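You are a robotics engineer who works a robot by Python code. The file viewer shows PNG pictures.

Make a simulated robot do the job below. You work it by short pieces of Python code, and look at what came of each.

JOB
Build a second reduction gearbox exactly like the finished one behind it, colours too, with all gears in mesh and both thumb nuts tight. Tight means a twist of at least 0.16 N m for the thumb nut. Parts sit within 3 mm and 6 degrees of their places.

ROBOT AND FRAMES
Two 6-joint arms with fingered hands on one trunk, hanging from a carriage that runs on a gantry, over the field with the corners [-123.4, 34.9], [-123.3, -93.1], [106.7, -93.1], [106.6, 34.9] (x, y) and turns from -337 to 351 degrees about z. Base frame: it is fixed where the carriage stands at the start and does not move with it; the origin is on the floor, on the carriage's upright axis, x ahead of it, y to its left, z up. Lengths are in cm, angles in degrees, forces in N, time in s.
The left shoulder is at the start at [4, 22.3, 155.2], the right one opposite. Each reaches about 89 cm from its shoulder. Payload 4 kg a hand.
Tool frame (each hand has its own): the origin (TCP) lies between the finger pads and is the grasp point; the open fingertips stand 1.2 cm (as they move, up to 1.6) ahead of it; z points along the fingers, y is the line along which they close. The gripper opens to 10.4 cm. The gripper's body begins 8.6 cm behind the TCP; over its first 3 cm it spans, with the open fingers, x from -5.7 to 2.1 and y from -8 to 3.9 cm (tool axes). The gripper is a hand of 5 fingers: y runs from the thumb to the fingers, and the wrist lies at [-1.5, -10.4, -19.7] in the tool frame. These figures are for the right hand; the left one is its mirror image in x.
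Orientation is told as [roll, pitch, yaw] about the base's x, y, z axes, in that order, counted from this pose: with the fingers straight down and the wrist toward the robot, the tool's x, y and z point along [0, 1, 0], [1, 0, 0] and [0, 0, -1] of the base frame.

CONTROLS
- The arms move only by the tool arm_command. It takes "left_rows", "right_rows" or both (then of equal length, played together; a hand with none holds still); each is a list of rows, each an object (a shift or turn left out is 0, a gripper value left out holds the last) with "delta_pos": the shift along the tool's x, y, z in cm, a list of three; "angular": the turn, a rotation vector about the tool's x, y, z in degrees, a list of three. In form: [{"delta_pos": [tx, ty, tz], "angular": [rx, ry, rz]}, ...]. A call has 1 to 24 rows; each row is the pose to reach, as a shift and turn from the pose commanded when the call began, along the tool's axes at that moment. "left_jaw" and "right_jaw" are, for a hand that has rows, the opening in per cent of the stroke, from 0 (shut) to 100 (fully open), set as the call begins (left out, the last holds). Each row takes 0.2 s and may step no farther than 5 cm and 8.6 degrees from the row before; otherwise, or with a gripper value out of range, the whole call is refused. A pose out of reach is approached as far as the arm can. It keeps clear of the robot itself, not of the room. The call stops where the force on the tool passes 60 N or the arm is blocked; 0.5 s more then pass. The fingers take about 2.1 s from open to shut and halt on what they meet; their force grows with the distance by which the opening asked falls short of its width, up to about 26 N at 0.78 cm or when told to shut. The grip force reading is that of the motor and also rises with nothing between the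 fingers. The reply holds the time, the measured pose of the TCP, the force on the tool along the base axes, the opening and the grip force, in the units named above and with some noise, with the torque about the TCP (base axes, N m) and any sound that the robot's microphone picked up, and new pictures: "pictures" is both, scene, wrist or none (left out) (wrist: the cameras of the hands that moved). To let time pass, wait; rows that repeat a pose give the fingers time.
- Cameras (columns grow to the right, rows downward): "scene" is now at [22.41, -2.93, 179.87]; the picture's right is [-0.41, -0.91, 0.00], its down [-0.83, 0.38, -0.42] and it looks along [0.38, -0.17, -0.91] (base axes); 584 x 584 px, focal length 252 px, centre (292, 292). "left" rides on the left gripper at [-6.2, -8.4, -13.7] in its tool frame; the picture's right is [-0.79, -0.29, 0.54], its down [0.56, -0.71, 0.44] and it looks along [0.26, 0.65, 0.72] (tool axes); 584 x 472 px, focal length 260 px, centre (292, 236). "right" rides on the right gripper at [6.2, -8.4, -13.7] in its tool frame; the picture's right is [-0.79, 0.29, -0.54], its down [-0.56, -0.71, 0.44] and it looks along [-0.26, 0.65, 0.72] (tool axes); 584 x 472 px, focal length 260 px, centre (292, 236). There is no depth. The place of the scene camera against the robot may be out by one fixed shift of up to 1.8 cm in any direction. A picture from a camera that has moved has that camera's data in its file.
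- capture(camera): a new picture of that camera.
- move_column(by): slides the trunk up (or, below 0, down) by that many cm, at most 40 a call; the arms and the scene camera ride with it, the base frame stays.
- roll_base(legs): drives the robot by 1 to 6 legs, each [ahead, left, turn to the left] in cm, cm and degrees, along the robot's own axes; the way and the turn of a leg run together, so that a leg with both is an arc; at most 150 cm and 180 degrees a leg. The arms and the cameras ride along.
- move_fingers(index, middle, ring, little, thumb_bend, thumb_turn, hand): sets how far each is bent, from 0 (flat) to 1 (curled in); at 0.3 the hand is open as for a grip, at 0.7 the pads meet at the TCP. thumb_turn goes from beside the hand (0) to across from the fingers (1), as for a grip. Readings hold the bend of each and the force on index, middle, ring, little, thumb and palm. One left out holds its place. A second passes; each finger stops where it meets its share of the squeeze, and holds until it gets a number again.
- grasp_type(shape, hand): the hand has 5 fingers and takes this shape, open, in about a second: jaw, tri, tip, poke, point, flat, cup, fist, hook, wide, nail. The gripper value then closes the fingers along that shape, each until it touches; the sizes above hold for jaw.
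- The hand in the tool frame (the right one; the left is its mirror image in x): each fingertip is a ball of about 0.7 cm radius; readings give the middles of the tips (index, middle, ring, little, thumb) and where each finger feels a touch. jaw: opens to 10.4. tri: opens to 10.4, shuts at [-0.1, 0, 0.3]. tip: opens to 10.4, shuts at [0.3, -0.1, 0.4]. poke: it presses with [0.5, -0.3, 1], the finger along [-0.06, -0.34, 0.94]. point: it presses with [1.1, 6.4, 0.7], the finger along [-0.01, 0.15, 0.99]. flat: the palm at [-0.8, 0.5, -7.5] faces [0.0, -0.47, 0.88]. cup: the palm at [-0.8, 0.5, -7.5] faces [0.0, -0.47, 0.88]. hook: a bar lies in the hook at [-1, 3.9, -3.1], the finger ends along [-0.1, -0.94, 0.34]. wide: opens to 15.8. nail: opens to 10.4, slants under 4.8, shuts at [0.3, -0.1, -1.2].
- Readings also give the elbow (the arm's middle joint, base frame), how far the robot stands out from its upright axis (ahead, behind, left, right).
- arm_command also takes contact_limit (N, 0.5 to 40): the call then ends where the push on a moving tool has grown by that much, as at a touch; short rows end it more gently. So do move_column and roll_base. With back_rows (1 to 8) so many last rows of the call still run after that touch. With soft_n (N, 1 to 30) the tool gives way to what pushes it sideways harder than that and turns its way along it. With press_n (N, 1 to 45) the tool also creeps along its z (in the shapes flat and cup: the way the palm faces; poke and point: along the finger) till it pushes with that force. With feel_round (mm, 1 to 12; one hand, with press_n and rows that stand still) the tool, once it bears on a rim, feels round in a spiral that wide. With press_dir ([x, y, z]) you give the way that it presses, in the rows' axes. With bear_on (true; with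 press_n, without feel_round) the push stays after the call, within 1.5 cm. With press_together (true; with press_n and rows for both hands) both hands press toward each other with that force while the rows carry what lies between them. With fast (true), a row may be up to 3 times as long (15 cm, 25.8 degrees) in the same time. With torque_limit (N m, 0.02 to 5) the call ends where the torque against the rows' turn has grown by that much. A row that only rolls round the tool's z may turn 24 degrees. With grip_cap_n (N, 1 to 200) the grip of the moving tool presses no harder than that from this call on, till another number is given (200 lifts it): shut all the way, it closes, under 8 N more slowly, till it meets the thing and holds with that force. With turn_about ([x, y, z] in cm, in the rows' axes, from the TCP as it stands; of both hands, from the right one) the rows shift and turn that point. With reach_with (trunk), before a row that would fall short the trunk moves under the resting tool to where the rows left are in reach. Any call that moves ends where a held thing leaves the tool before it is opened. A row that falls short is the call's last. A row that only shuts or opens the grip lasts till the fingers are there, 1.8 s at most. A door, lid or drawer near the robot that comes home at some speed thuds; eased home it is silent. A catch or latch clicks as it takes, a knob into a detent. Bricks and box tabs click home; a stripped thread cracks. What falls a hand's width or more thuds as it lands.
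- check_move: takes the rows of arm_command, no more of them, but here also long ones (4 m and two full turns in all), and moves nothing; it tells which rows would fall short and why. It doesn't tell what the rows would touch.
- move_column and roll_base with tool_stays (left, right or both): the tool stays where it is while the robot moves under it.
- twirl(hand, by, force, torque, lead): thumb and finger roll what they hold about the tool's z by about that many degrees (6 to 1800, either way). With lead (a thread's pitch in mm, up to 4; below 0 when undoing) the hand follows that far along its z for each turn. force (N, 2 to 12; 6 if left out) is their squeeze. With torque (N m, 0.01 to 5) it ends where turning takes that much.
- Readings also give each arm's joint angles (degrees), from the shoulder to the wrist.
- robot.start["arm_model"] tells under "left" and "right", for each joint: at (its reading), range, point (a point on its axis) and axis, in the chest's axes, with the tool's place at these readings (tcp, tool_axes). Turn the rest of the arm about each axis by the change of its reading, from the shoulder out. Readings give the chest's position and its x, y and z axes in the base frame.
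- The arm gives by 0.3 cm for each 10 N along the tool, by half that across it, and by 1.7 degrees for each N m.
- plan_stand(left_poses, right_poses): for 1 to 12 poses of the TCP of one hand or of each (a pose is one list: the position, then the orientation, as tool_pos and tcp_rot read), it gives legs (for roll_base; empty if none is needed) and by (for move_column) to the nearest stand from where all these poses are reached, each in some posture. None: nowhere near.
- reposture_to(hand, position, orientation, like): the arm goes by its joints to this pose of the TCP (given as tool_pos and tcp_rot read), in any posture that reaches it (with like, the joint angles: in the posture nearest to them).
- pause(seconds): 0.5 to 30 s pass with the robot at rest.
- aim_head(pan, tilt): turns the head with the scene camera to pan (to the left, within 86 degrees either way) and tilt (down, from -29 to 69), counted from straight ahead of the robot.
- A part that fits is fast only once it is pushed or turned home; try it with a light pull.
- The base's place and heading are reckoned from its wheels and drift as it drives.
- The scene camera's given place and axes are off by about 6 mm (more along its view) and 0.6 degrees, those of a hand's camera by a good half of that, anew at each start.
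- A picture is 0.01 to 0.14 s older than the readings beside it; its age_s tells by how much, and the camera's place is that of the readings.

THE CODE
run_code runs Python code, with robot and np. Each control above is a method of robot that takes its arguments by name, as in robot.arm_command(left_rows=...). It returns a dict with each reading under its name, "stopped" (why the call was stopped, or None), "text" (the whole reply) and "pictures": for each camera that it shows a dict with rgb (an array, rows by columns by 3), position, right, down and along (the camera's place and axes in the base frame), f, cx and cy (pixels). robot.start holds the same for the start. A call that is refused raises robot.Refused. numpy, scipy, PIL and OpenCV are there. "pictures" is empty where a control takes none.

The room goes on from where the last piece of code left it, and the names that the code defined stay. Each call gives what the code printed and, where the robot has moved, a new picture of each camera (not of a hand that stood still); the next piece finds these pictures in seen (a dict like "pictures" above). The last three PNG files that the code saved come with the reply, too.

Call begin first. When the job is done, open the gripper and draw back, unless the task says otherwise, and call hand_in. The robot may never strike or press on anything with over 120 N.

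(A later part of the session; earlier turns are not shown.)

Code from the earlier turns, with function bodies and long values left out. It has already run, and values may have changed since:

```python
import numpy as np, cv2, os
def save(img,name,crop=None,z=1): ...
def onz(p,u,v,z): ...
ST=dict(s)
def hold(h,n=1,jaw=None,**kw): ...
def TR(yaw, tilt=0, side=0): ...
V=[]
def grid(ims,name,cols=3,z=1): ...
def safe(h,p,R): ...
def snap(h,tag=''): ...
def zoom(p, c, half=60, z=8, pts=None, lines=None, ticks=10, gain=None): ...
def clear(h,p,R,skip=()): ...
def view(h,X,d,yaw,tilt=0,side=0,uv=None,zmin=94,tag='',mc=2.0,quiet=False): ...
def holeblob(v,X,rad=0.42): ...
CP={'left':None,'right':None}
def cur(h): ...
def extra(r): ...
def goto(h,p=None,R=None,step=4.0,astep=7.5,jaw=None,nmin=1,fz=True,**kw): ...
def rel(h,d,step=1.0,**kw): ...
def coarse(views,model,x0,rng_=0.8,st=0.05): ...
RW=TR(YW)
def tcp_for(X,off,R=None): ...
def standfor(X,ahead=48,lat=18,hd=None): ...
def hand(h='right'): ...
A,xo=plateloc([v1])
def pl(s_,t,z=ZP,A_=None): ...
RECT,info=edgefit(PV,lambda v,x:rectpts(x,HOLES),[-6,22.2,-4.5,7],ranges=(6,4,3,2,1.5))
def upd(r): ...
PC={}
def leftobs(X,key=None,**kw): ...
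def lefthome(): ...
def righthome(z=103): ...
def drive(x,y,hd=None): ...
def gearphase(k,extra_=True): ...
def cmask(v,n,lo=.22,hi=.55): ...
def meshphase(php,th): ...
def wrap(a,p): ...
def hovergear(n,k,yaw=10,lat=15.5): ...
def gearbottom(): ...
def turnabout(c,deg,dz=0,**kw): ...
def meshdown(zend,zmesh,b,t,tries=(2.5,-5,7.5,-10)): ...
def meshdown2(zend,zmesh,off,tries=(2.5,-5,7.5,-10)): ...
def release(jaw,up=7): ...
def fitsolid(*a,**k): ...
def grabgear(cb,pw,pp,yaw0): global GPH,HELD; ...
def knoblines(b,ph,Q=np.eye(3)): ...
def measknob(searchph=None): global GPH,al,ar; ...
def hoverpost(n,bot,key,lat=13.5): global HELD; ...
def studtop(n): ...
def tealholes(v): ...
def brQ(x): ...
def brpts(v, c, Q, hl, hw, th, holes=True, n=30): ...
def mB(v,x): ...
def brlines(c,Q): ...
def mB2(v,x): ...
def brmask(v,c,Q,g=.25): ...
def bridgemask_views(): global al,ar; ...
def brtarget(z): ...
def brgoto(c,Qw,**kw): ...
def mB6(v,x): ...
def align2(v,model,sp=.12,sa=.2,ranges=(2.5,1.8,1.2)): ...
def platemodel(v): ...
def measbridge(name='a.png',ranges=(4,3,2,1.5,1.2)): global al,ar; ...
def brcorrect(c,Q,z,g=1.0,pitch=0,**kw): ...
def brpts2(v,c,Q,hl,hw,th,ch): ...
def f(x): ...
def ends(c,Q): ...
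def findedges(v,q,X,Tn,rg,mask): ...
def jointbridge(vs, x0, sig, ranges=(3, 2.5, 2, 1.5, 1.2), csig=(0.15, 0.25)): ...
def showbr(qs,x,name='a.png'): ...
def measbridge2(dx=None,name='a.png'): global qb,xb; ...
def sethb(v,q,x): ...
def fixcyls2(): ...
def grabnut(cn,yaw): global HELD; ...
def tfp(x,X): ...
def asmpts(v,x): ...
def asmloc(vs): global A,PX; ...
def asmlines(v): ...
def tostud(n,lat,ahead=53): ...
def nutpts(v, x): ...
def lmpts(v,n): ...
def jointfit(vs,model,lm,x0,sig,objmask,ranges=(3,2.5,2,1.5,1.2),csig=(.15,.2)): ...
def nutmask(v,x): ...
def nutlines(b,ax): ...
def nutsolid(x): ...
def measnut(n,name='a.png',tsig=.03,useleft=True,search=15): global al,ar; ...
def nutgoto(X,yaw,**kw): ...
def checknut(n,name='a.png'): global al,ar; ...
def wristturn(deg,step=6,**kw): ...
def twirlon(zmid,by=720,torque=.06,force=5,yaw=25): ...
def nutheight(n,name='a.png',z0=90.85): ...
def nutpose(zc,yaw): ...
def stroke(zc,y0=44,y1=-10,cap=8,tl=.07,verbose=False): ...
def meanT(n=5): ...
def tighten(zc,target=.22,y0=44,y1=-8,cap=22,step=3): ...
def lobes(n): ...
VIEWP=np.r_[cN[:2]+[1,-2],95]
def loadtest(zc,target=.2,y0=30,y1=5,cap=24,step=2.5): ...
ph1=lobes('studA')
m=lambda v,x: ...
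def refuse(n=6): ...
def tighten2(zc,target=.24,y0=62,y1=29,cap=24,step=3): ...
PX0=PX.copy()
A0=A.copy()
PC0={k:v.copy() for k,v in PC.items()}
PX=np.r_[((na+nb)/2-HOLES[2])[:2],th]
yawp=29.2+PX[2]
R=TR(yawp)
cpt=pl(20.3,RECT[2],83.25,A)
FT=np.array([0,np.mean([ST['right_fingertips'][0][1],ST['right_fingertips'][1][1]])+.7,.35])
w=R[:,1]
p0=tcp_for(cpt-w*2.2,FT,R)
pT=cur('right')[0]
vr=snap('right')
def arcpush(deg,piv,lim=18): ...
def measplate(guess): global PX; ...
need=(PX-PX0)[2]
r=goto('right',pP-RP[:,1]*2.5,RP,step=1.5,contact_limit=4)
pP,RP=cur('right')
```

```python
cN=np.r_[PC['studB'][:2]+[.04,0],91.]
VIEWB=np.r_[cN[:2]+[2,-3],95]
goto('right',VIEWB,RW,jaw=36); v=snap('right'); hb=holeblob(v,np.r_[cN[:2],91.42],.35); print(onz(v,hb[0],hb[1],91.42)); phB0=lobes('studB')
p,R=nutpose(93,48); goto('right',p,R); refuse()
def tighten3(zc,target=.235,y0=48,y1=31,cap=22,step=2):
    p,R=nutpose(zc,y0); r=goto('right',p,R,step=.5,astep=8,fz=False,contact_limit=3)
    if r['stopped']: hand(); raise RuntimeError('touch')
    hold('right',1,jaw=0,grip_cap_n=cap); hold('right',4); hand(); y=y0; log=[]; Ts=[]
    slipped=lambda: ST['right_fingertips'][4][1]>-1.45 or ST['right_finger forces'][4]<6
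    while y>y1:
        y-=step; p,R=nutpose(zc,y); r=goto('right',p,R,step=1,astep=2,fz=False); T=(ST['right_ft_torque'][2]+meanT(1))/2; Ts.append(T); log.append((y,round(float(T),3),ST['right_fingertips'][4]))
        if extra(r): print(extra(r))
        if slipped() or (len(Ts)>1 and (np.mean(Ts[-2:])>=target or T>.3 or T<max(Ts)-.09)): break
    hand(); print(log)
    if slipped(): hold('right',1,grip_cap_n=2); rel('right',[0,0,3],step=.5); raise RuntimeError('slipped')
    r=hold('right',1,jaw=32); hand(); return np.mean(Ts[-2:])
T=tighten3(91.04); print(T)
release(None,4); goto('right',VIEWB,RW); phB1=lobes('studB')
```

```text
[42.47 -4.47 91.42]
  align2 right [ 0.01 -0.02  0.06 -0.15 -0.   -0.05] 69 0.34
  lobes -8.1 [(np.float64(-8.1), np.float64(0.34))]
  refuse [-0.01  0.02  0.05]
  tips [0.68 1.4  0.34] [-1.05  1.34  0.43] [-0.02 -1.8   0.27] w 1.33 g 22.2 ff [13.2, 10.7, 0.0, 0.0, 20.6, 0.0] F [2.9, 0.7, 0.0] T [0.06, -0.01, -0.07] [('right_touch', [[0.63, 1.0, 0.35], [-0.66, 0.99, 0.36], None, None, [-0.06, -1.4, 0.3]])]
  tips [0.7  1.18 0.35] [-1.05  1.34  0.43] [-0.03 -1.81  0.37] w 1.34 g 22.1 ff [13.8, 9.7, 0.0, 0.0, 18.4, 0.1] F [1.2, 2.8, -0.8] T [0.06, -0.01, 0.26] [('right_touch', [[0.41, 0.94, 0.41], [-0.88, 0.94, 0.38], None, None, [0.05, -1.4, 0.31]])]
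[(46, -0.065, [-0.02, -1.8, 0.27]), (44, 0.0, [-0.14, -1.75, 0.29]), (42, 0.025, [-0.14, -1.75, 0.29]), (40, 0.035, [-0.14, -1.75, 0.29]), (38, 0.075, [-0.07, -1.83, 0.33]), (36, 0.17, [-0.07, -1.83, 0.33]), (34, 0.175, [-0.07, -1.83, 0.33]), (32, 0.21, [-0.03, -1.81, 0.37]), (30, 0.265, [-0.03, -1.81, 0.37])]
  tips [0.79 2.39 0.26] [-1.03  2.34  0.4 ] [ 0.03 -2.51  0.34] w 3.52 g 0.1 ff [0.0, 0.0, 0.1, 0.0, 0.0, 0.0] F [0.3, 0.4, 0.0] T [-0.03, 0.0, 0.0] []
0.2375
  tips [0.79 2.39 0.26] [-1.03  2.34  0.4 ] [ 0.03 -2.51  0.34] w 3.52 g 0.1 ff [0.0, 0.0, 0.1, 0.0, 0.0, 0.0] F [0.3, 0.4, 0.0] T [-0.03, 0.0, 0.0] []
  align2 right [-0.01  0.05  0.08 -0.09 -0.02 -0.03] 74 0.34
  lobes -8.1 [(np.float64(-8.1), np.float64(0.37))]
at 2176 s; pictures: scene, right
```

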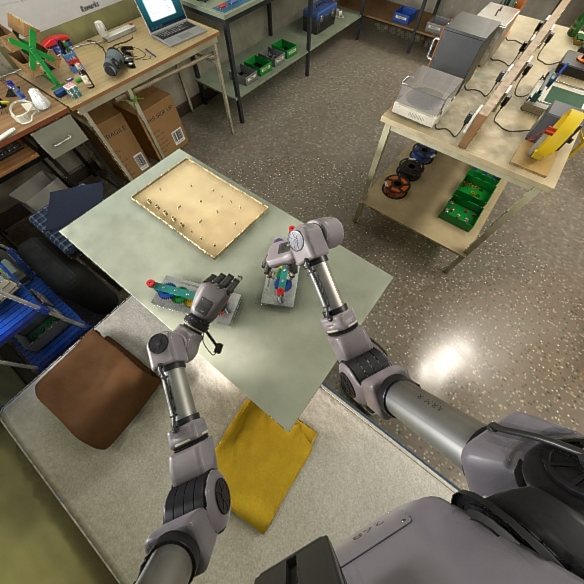

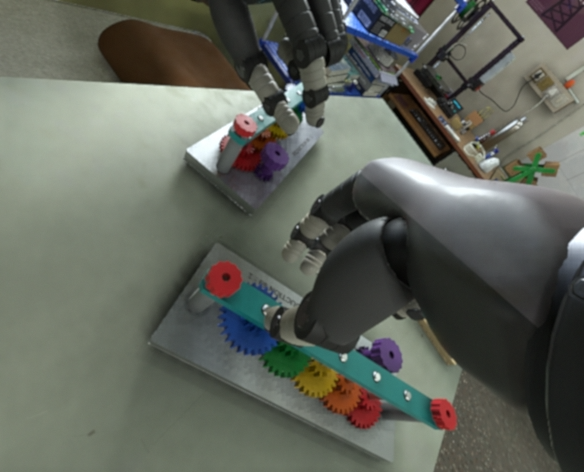

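```python
lefthome(); righthome(); drive(*standfor(PC['studA'],53,19))
vs=[]
for p in([A[2][0]+4,A[2][1]-6,99],[PC['studA'][0]+3,PC['studA'][1]-4,97]):
    goto('right',p,RW); upd(robot.pause(seconds=.5)); vs.append(snap('right'))
asmloc(vs)
goto('right',VIEWP,TR(5)); print(lobes('studA'),'earlier',ph1)
righthome()
leftobs(A[2],'FIN',zt=87,azw=-130,elw=12,zs=(103,)); upd(robot.pause(seconds=.5)); vm=snap('left')
save(zoom(vm,np.r_[A[2][:2],87],130,4,ticks=0),'a.png')
print([ (v['id'],v['cam'],v['position'].round(0).tolist()) for v in V[:60] if v['cam']!='scene'][:60])
```

```text
drive None [ 16.28  15.52 -27.96 138.04] []
  asm [-0.13 -0.11 -0.14] 0.78 [(432, 146, 0.4), (433, 109, 0.43)]
  align2 right [-0.01 -0.11  0.01 -0.06  0.02 -0.06] 62 0.32
  lobes 5.6 [(np.float64(5.6), np.float64(0.47))]
5.609924315208123 earlier 5.548833785429527
  obs az -129 el 18 d 24 [ 58.13 -13.82  96.32]
[(0, 'right', [31.0, -20.0, 108.0]), (1, 'right', [34.0, -27.0, 106.0]), (2, 'right', [42.0, -31.0, 107.0]), (3, 'right', [47.0, -34.0, 108.0]), (4, 'right', [50.0, -23.0, 111.0]), (5, 'right', [25.0, -33.0, 104.0]), (6, 'right', [41.0, -32.0, 109.0]), (7, 'left', [44.0, 14.0, 110.0]), (8, 'left', [53.0, 15.0, 110.0]), (9, 'left', [52.0, 8.0, 111.0]), (10, 'left', [49.0, 14.0, 111.0]), (12, 'right', [36.0, -42.0, 116.0]), (13, 'left', [55.0, 40.0, 94.0]), (14, 'left', [54.0, 40.0, 92.0]), (16, 'left', [80.0, 45.0, 122.0]), (17, 'right', [88.0, -15.0, 110.0]), (18, 'right', [96.0, -25.0, 110.0]), (19, 'right', [94.0, -26.0, 111.0]), (20, 'right', [73.0, -29.0, 111.0]), (21, 'right', [85.0, -35.0, 112.0]), (22, 'right', [89.0, -45.0, 107.0]), (23, 'right', [88.0, -32.0, 110.0]), (24, 'right', [86.0, -42.0, 107.0]), (25, 'right', [78.0, -24.0, 108.0]), (26, 'right', [86.0, -33.0, 112.0]),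 (27, 'right', [75.0, -26.0, 108.0]), (28, 'right', [89.0, -26.0, 113.0]), (29, 'right', [84.0, -9.0, 110.0]), (30, 'right', [86.0, -9.0, 110.0]), (31, 'right', [89.0, -19.0, 112.0]), (32, 'right', [65.0, -16.0, 106.0]), (33, 'right', [65.0, -18.0, 108.0]), (34, 'right', [68.0, -14.0, 105.0]), (35, 'right', [70.0, -21.0, 107.0]), (36, 'right', [68.0, -28.0, 107.0]), (37, 'right', [70.0, -30.0, 104.0]), (38, 'right', [74.0, -28.0, 106.0]), (39, 'right', [79.0, -36.0, 110.0]), (40, 'right', [82.0, -38.0, 107.0]), (41, 'right', [86.0, -34.0, 108.0]), (42, 'left', [72.0, 30.0, 122.0]), (43, 'right', [92.0, -24.0, 107.0]), (44, 'right', [77.0, -17.0, 106.0]), (45, 'right', [83.0, -6.0, 107.0]), (46, 'right', [92.0, -24.0, 107.0]), (47, 'right', [83.0, -5.0, 108.0]), (48, 'right', [83.0, -5.0, 103.0]), (49, 'right', [83.0, -5.0, 103.0]), (50, 'right', [83.0, -5.0, 110.0]), (51, 'left', [107.0, 35.0, 118.0]), (52, 'right', [40.0, -24.0, 115.0]), (53, 'right', [42.0, -21.0, 106.0]), (54, 'left', [58.0, 4.0, 99.0]), (55, 'right', [40.0, -21.0, 104.0]), (56, 'left', [58.0, 4.0, 99.0]), (57, 'right', [40.0, -22.0, 103.0]), (58, 'left', [58.0, 4.0, 99.0]), (59, 'right', [40.0, -21.0, 102.0])]
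at 2195 s; pictures: scene, right, left, a.png
```

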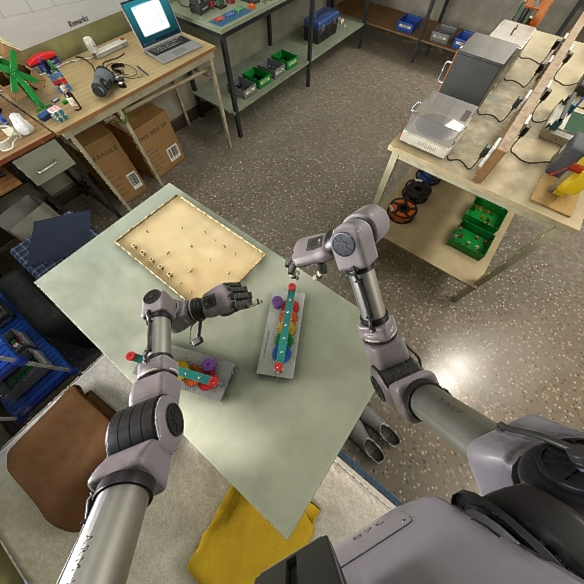

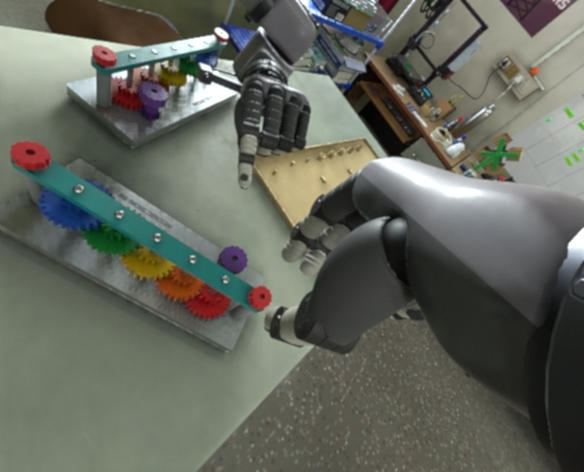

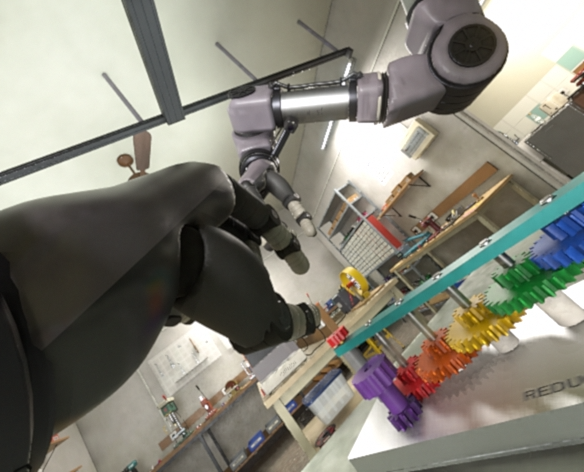

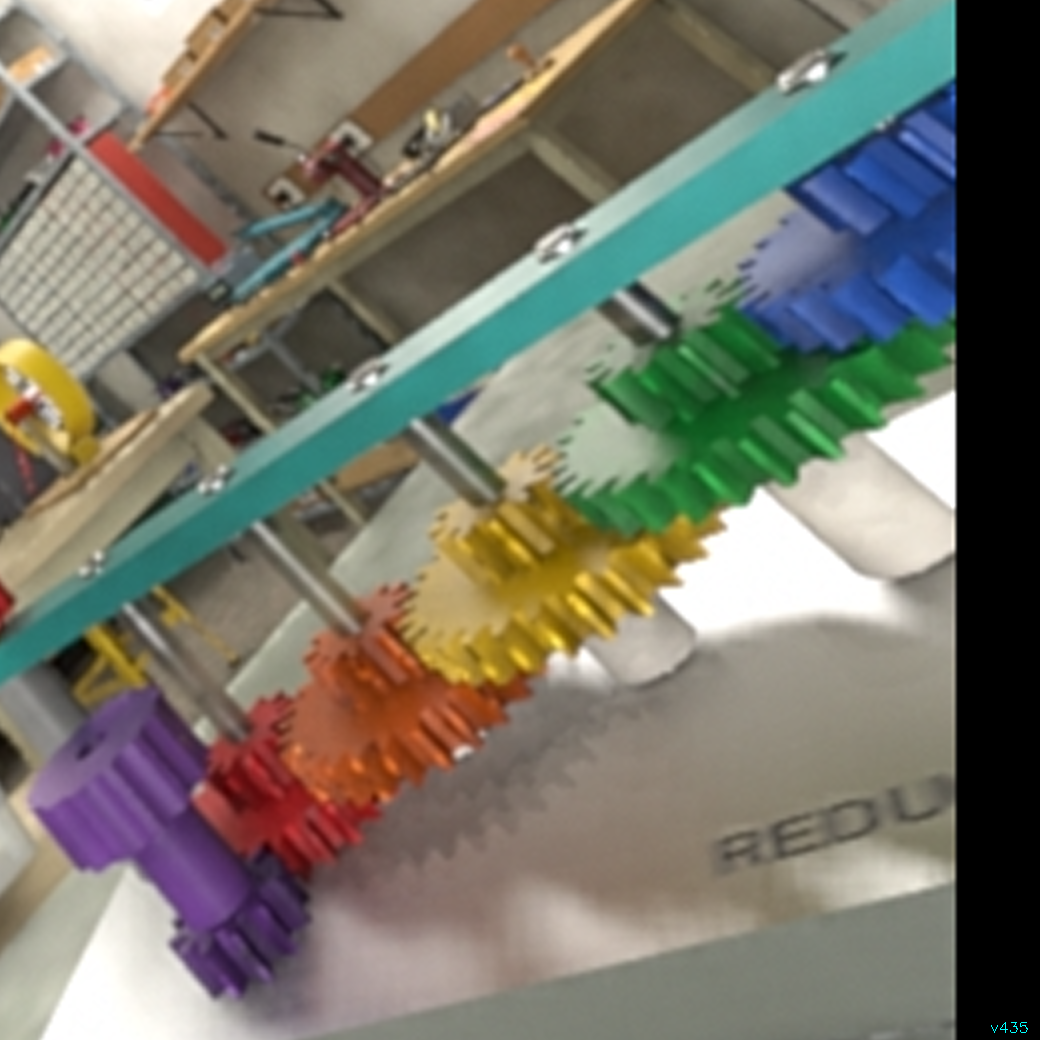

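```python
lefthome()
RC=np.array([65.1,13.7,87.])
v=view('right',RC,27,95,35,0,(190,150),zmin=93) or view('right',RC,27,85,25,0,(190,170),zmin=94) or view('right',RC,30,75,15,0,(190,170),zmin=95)
ims=[zoom(V[13],RC,130,3,ticks=0),zoom(V[14],RC,130,3,ticks=0)]
if v: ims.append(zoom(v,RC,130,3,ticks=0))
grid(ims,'a.png',2)
```

```text
skip 95 35 0 [77.85  3.55 93.  ] {'table': 8.3, 'ref': 10.0, 'plate': 15.3, 'tray': 7.7, 'ref2': 6.6} [  57.59  -21.12    0.     19.46   55.85  -86.44 -106.75] right hand would fall short: row 1 (row 1: the arm is stretched; short by 12.9 cm and 22.0 degrees; no clear posture rea
skip 85 25 0 [74.98  1.88 94.  ] {'table': 9.6, 'ref': 10.6, 'plate': 14.0, 'tray': 8.4, 'ref2': 7.4} [  58.67  -21.24    0.     18.67   50.06  -81.53 -101.54] right hand would fall short: row 1 (row 1: the arm is stretched; short by 6.7 cm and 11.0 degrees; the last pose is in r
skip 75 15 0 [72.77 -1.69 95.  ] {'table': 10.9, 'ref': 13.3, 'plate': 14.6, 'tray': 9.2, 'ref2': 9.8} [ 60.61 -20.56   0.    17.64  42.81 -77.64 -93.86] right hand would fall short: row 1 (row 1: the arm would meet the robot's body; short by 12.5 cm and 18.0 degrees; the l
at 2199 s; pictures: scene, left, a.png
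```

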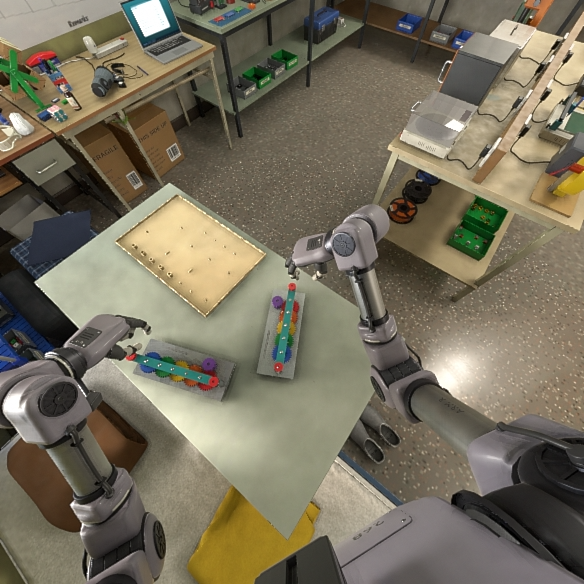

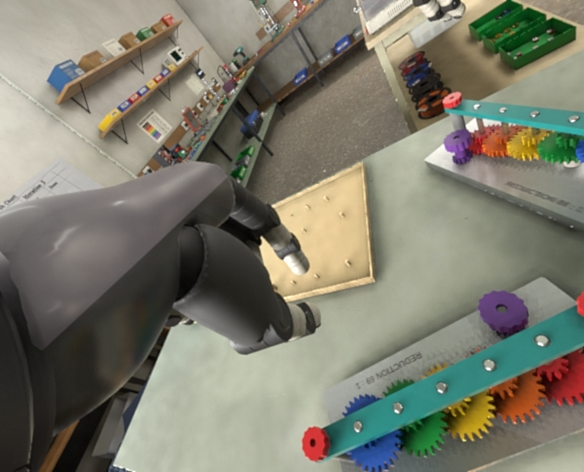

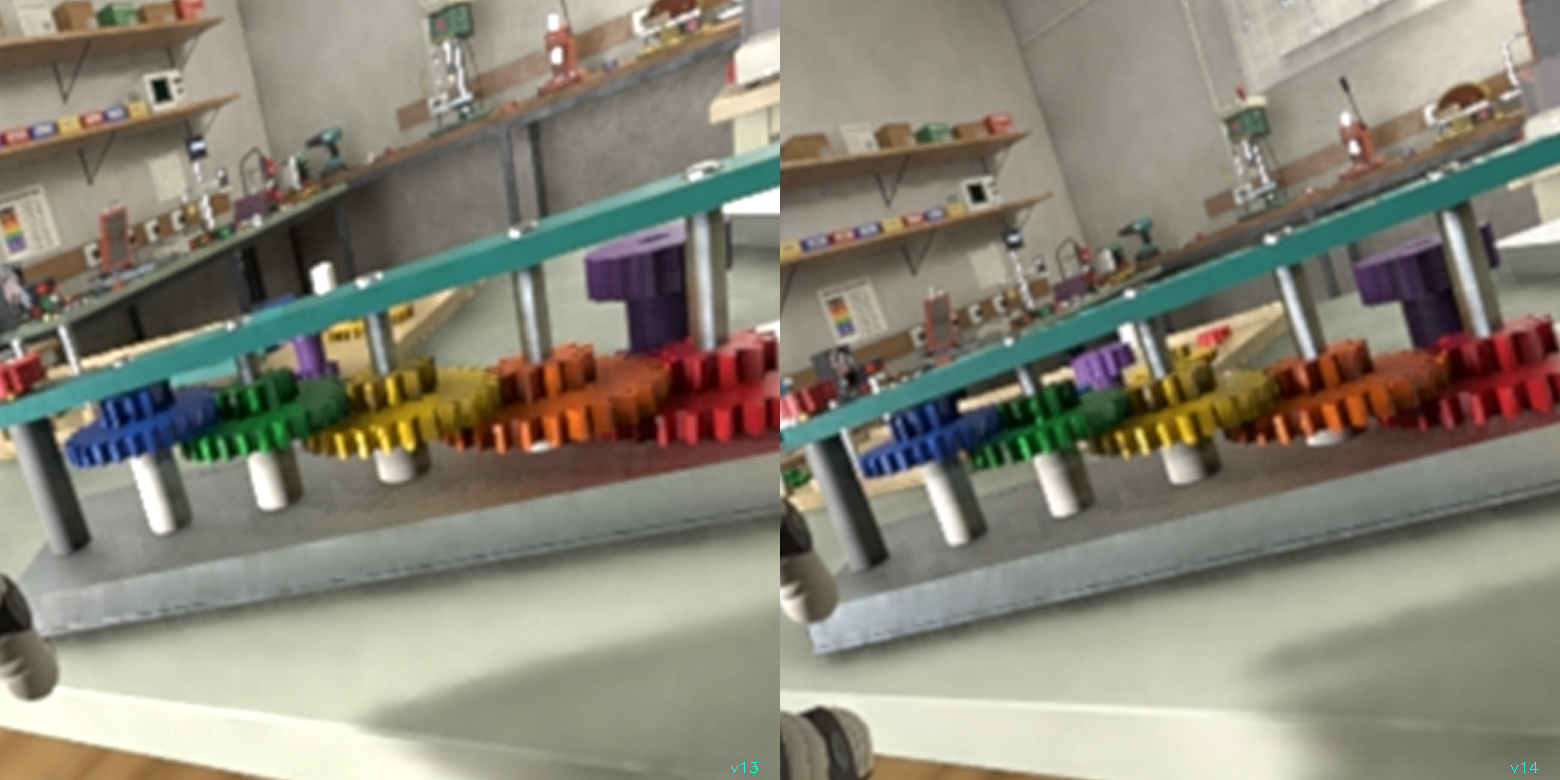

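```python
hold('right',1,jaw=100); hold('left',1,jaw=100)
r=upd(robot.move_column(by=12)); CP['left']=CP['right']=None; print(r['stopped'])
r=upd(robot.pause(seconds=2)); print(extra(r),ST['left_tool_pos'],ST['right_tool_pos'],ST['left_width'],ST['right_width'])
vr=snap('right'); vl=snap('left')
grid([zoom(vr,np.r_[A[2][:2],88],110,3,ticks=0),zoom(vl,RC,110,3,ticks=0)],'a.png',2)
```

```text
None
[] [69.39, 11.02, 117.21] [49.72, -26.07, 114.93] 9.45 10.43
at 2210 s; pictures: scene, right, left, a.png
```

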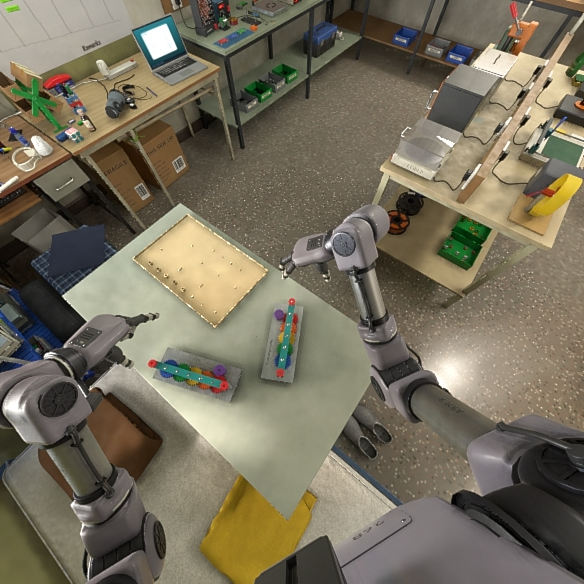

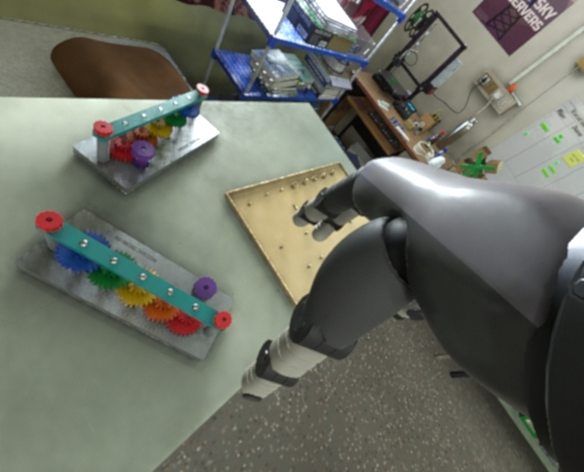

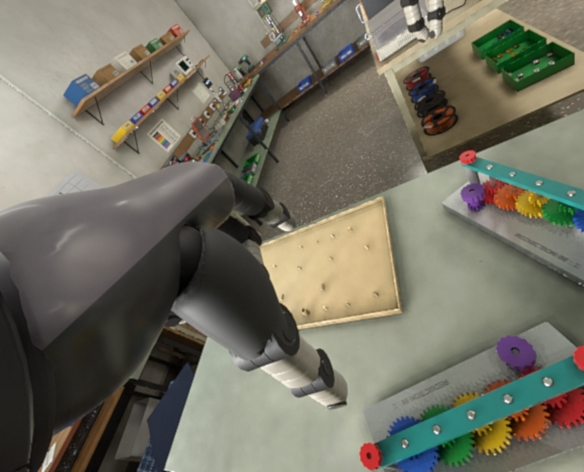

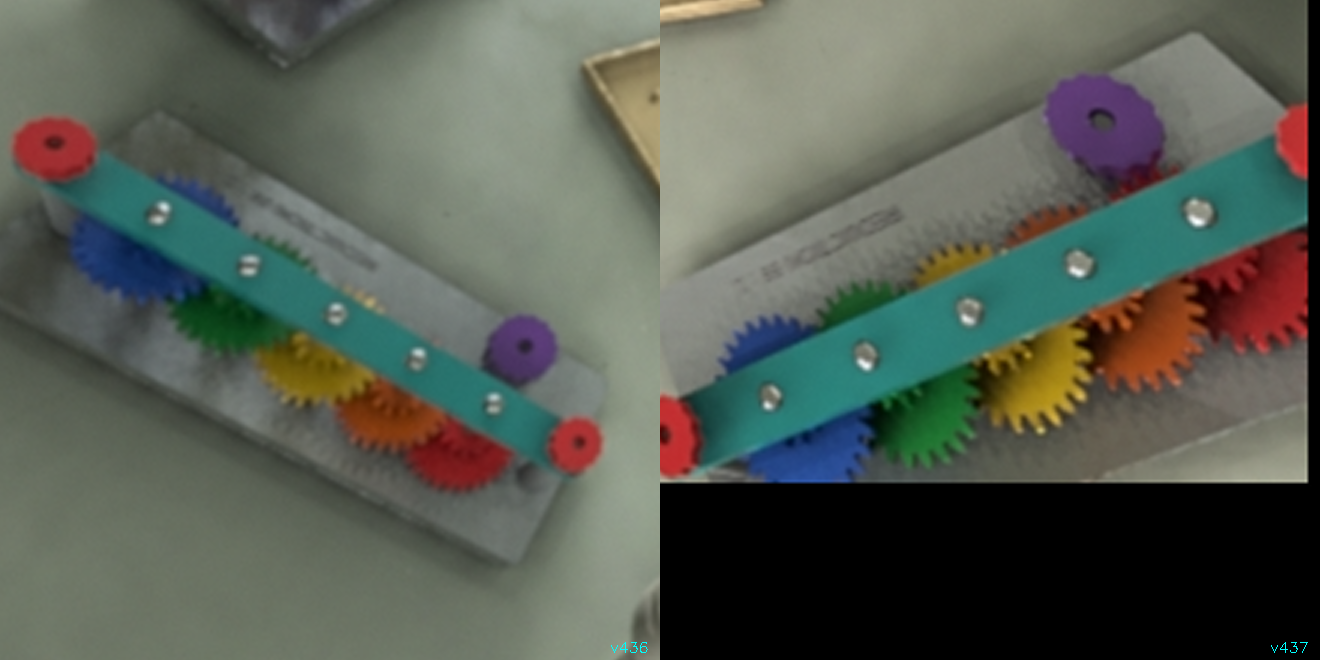

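Request:
hand_in()

```text
Handed in.
```

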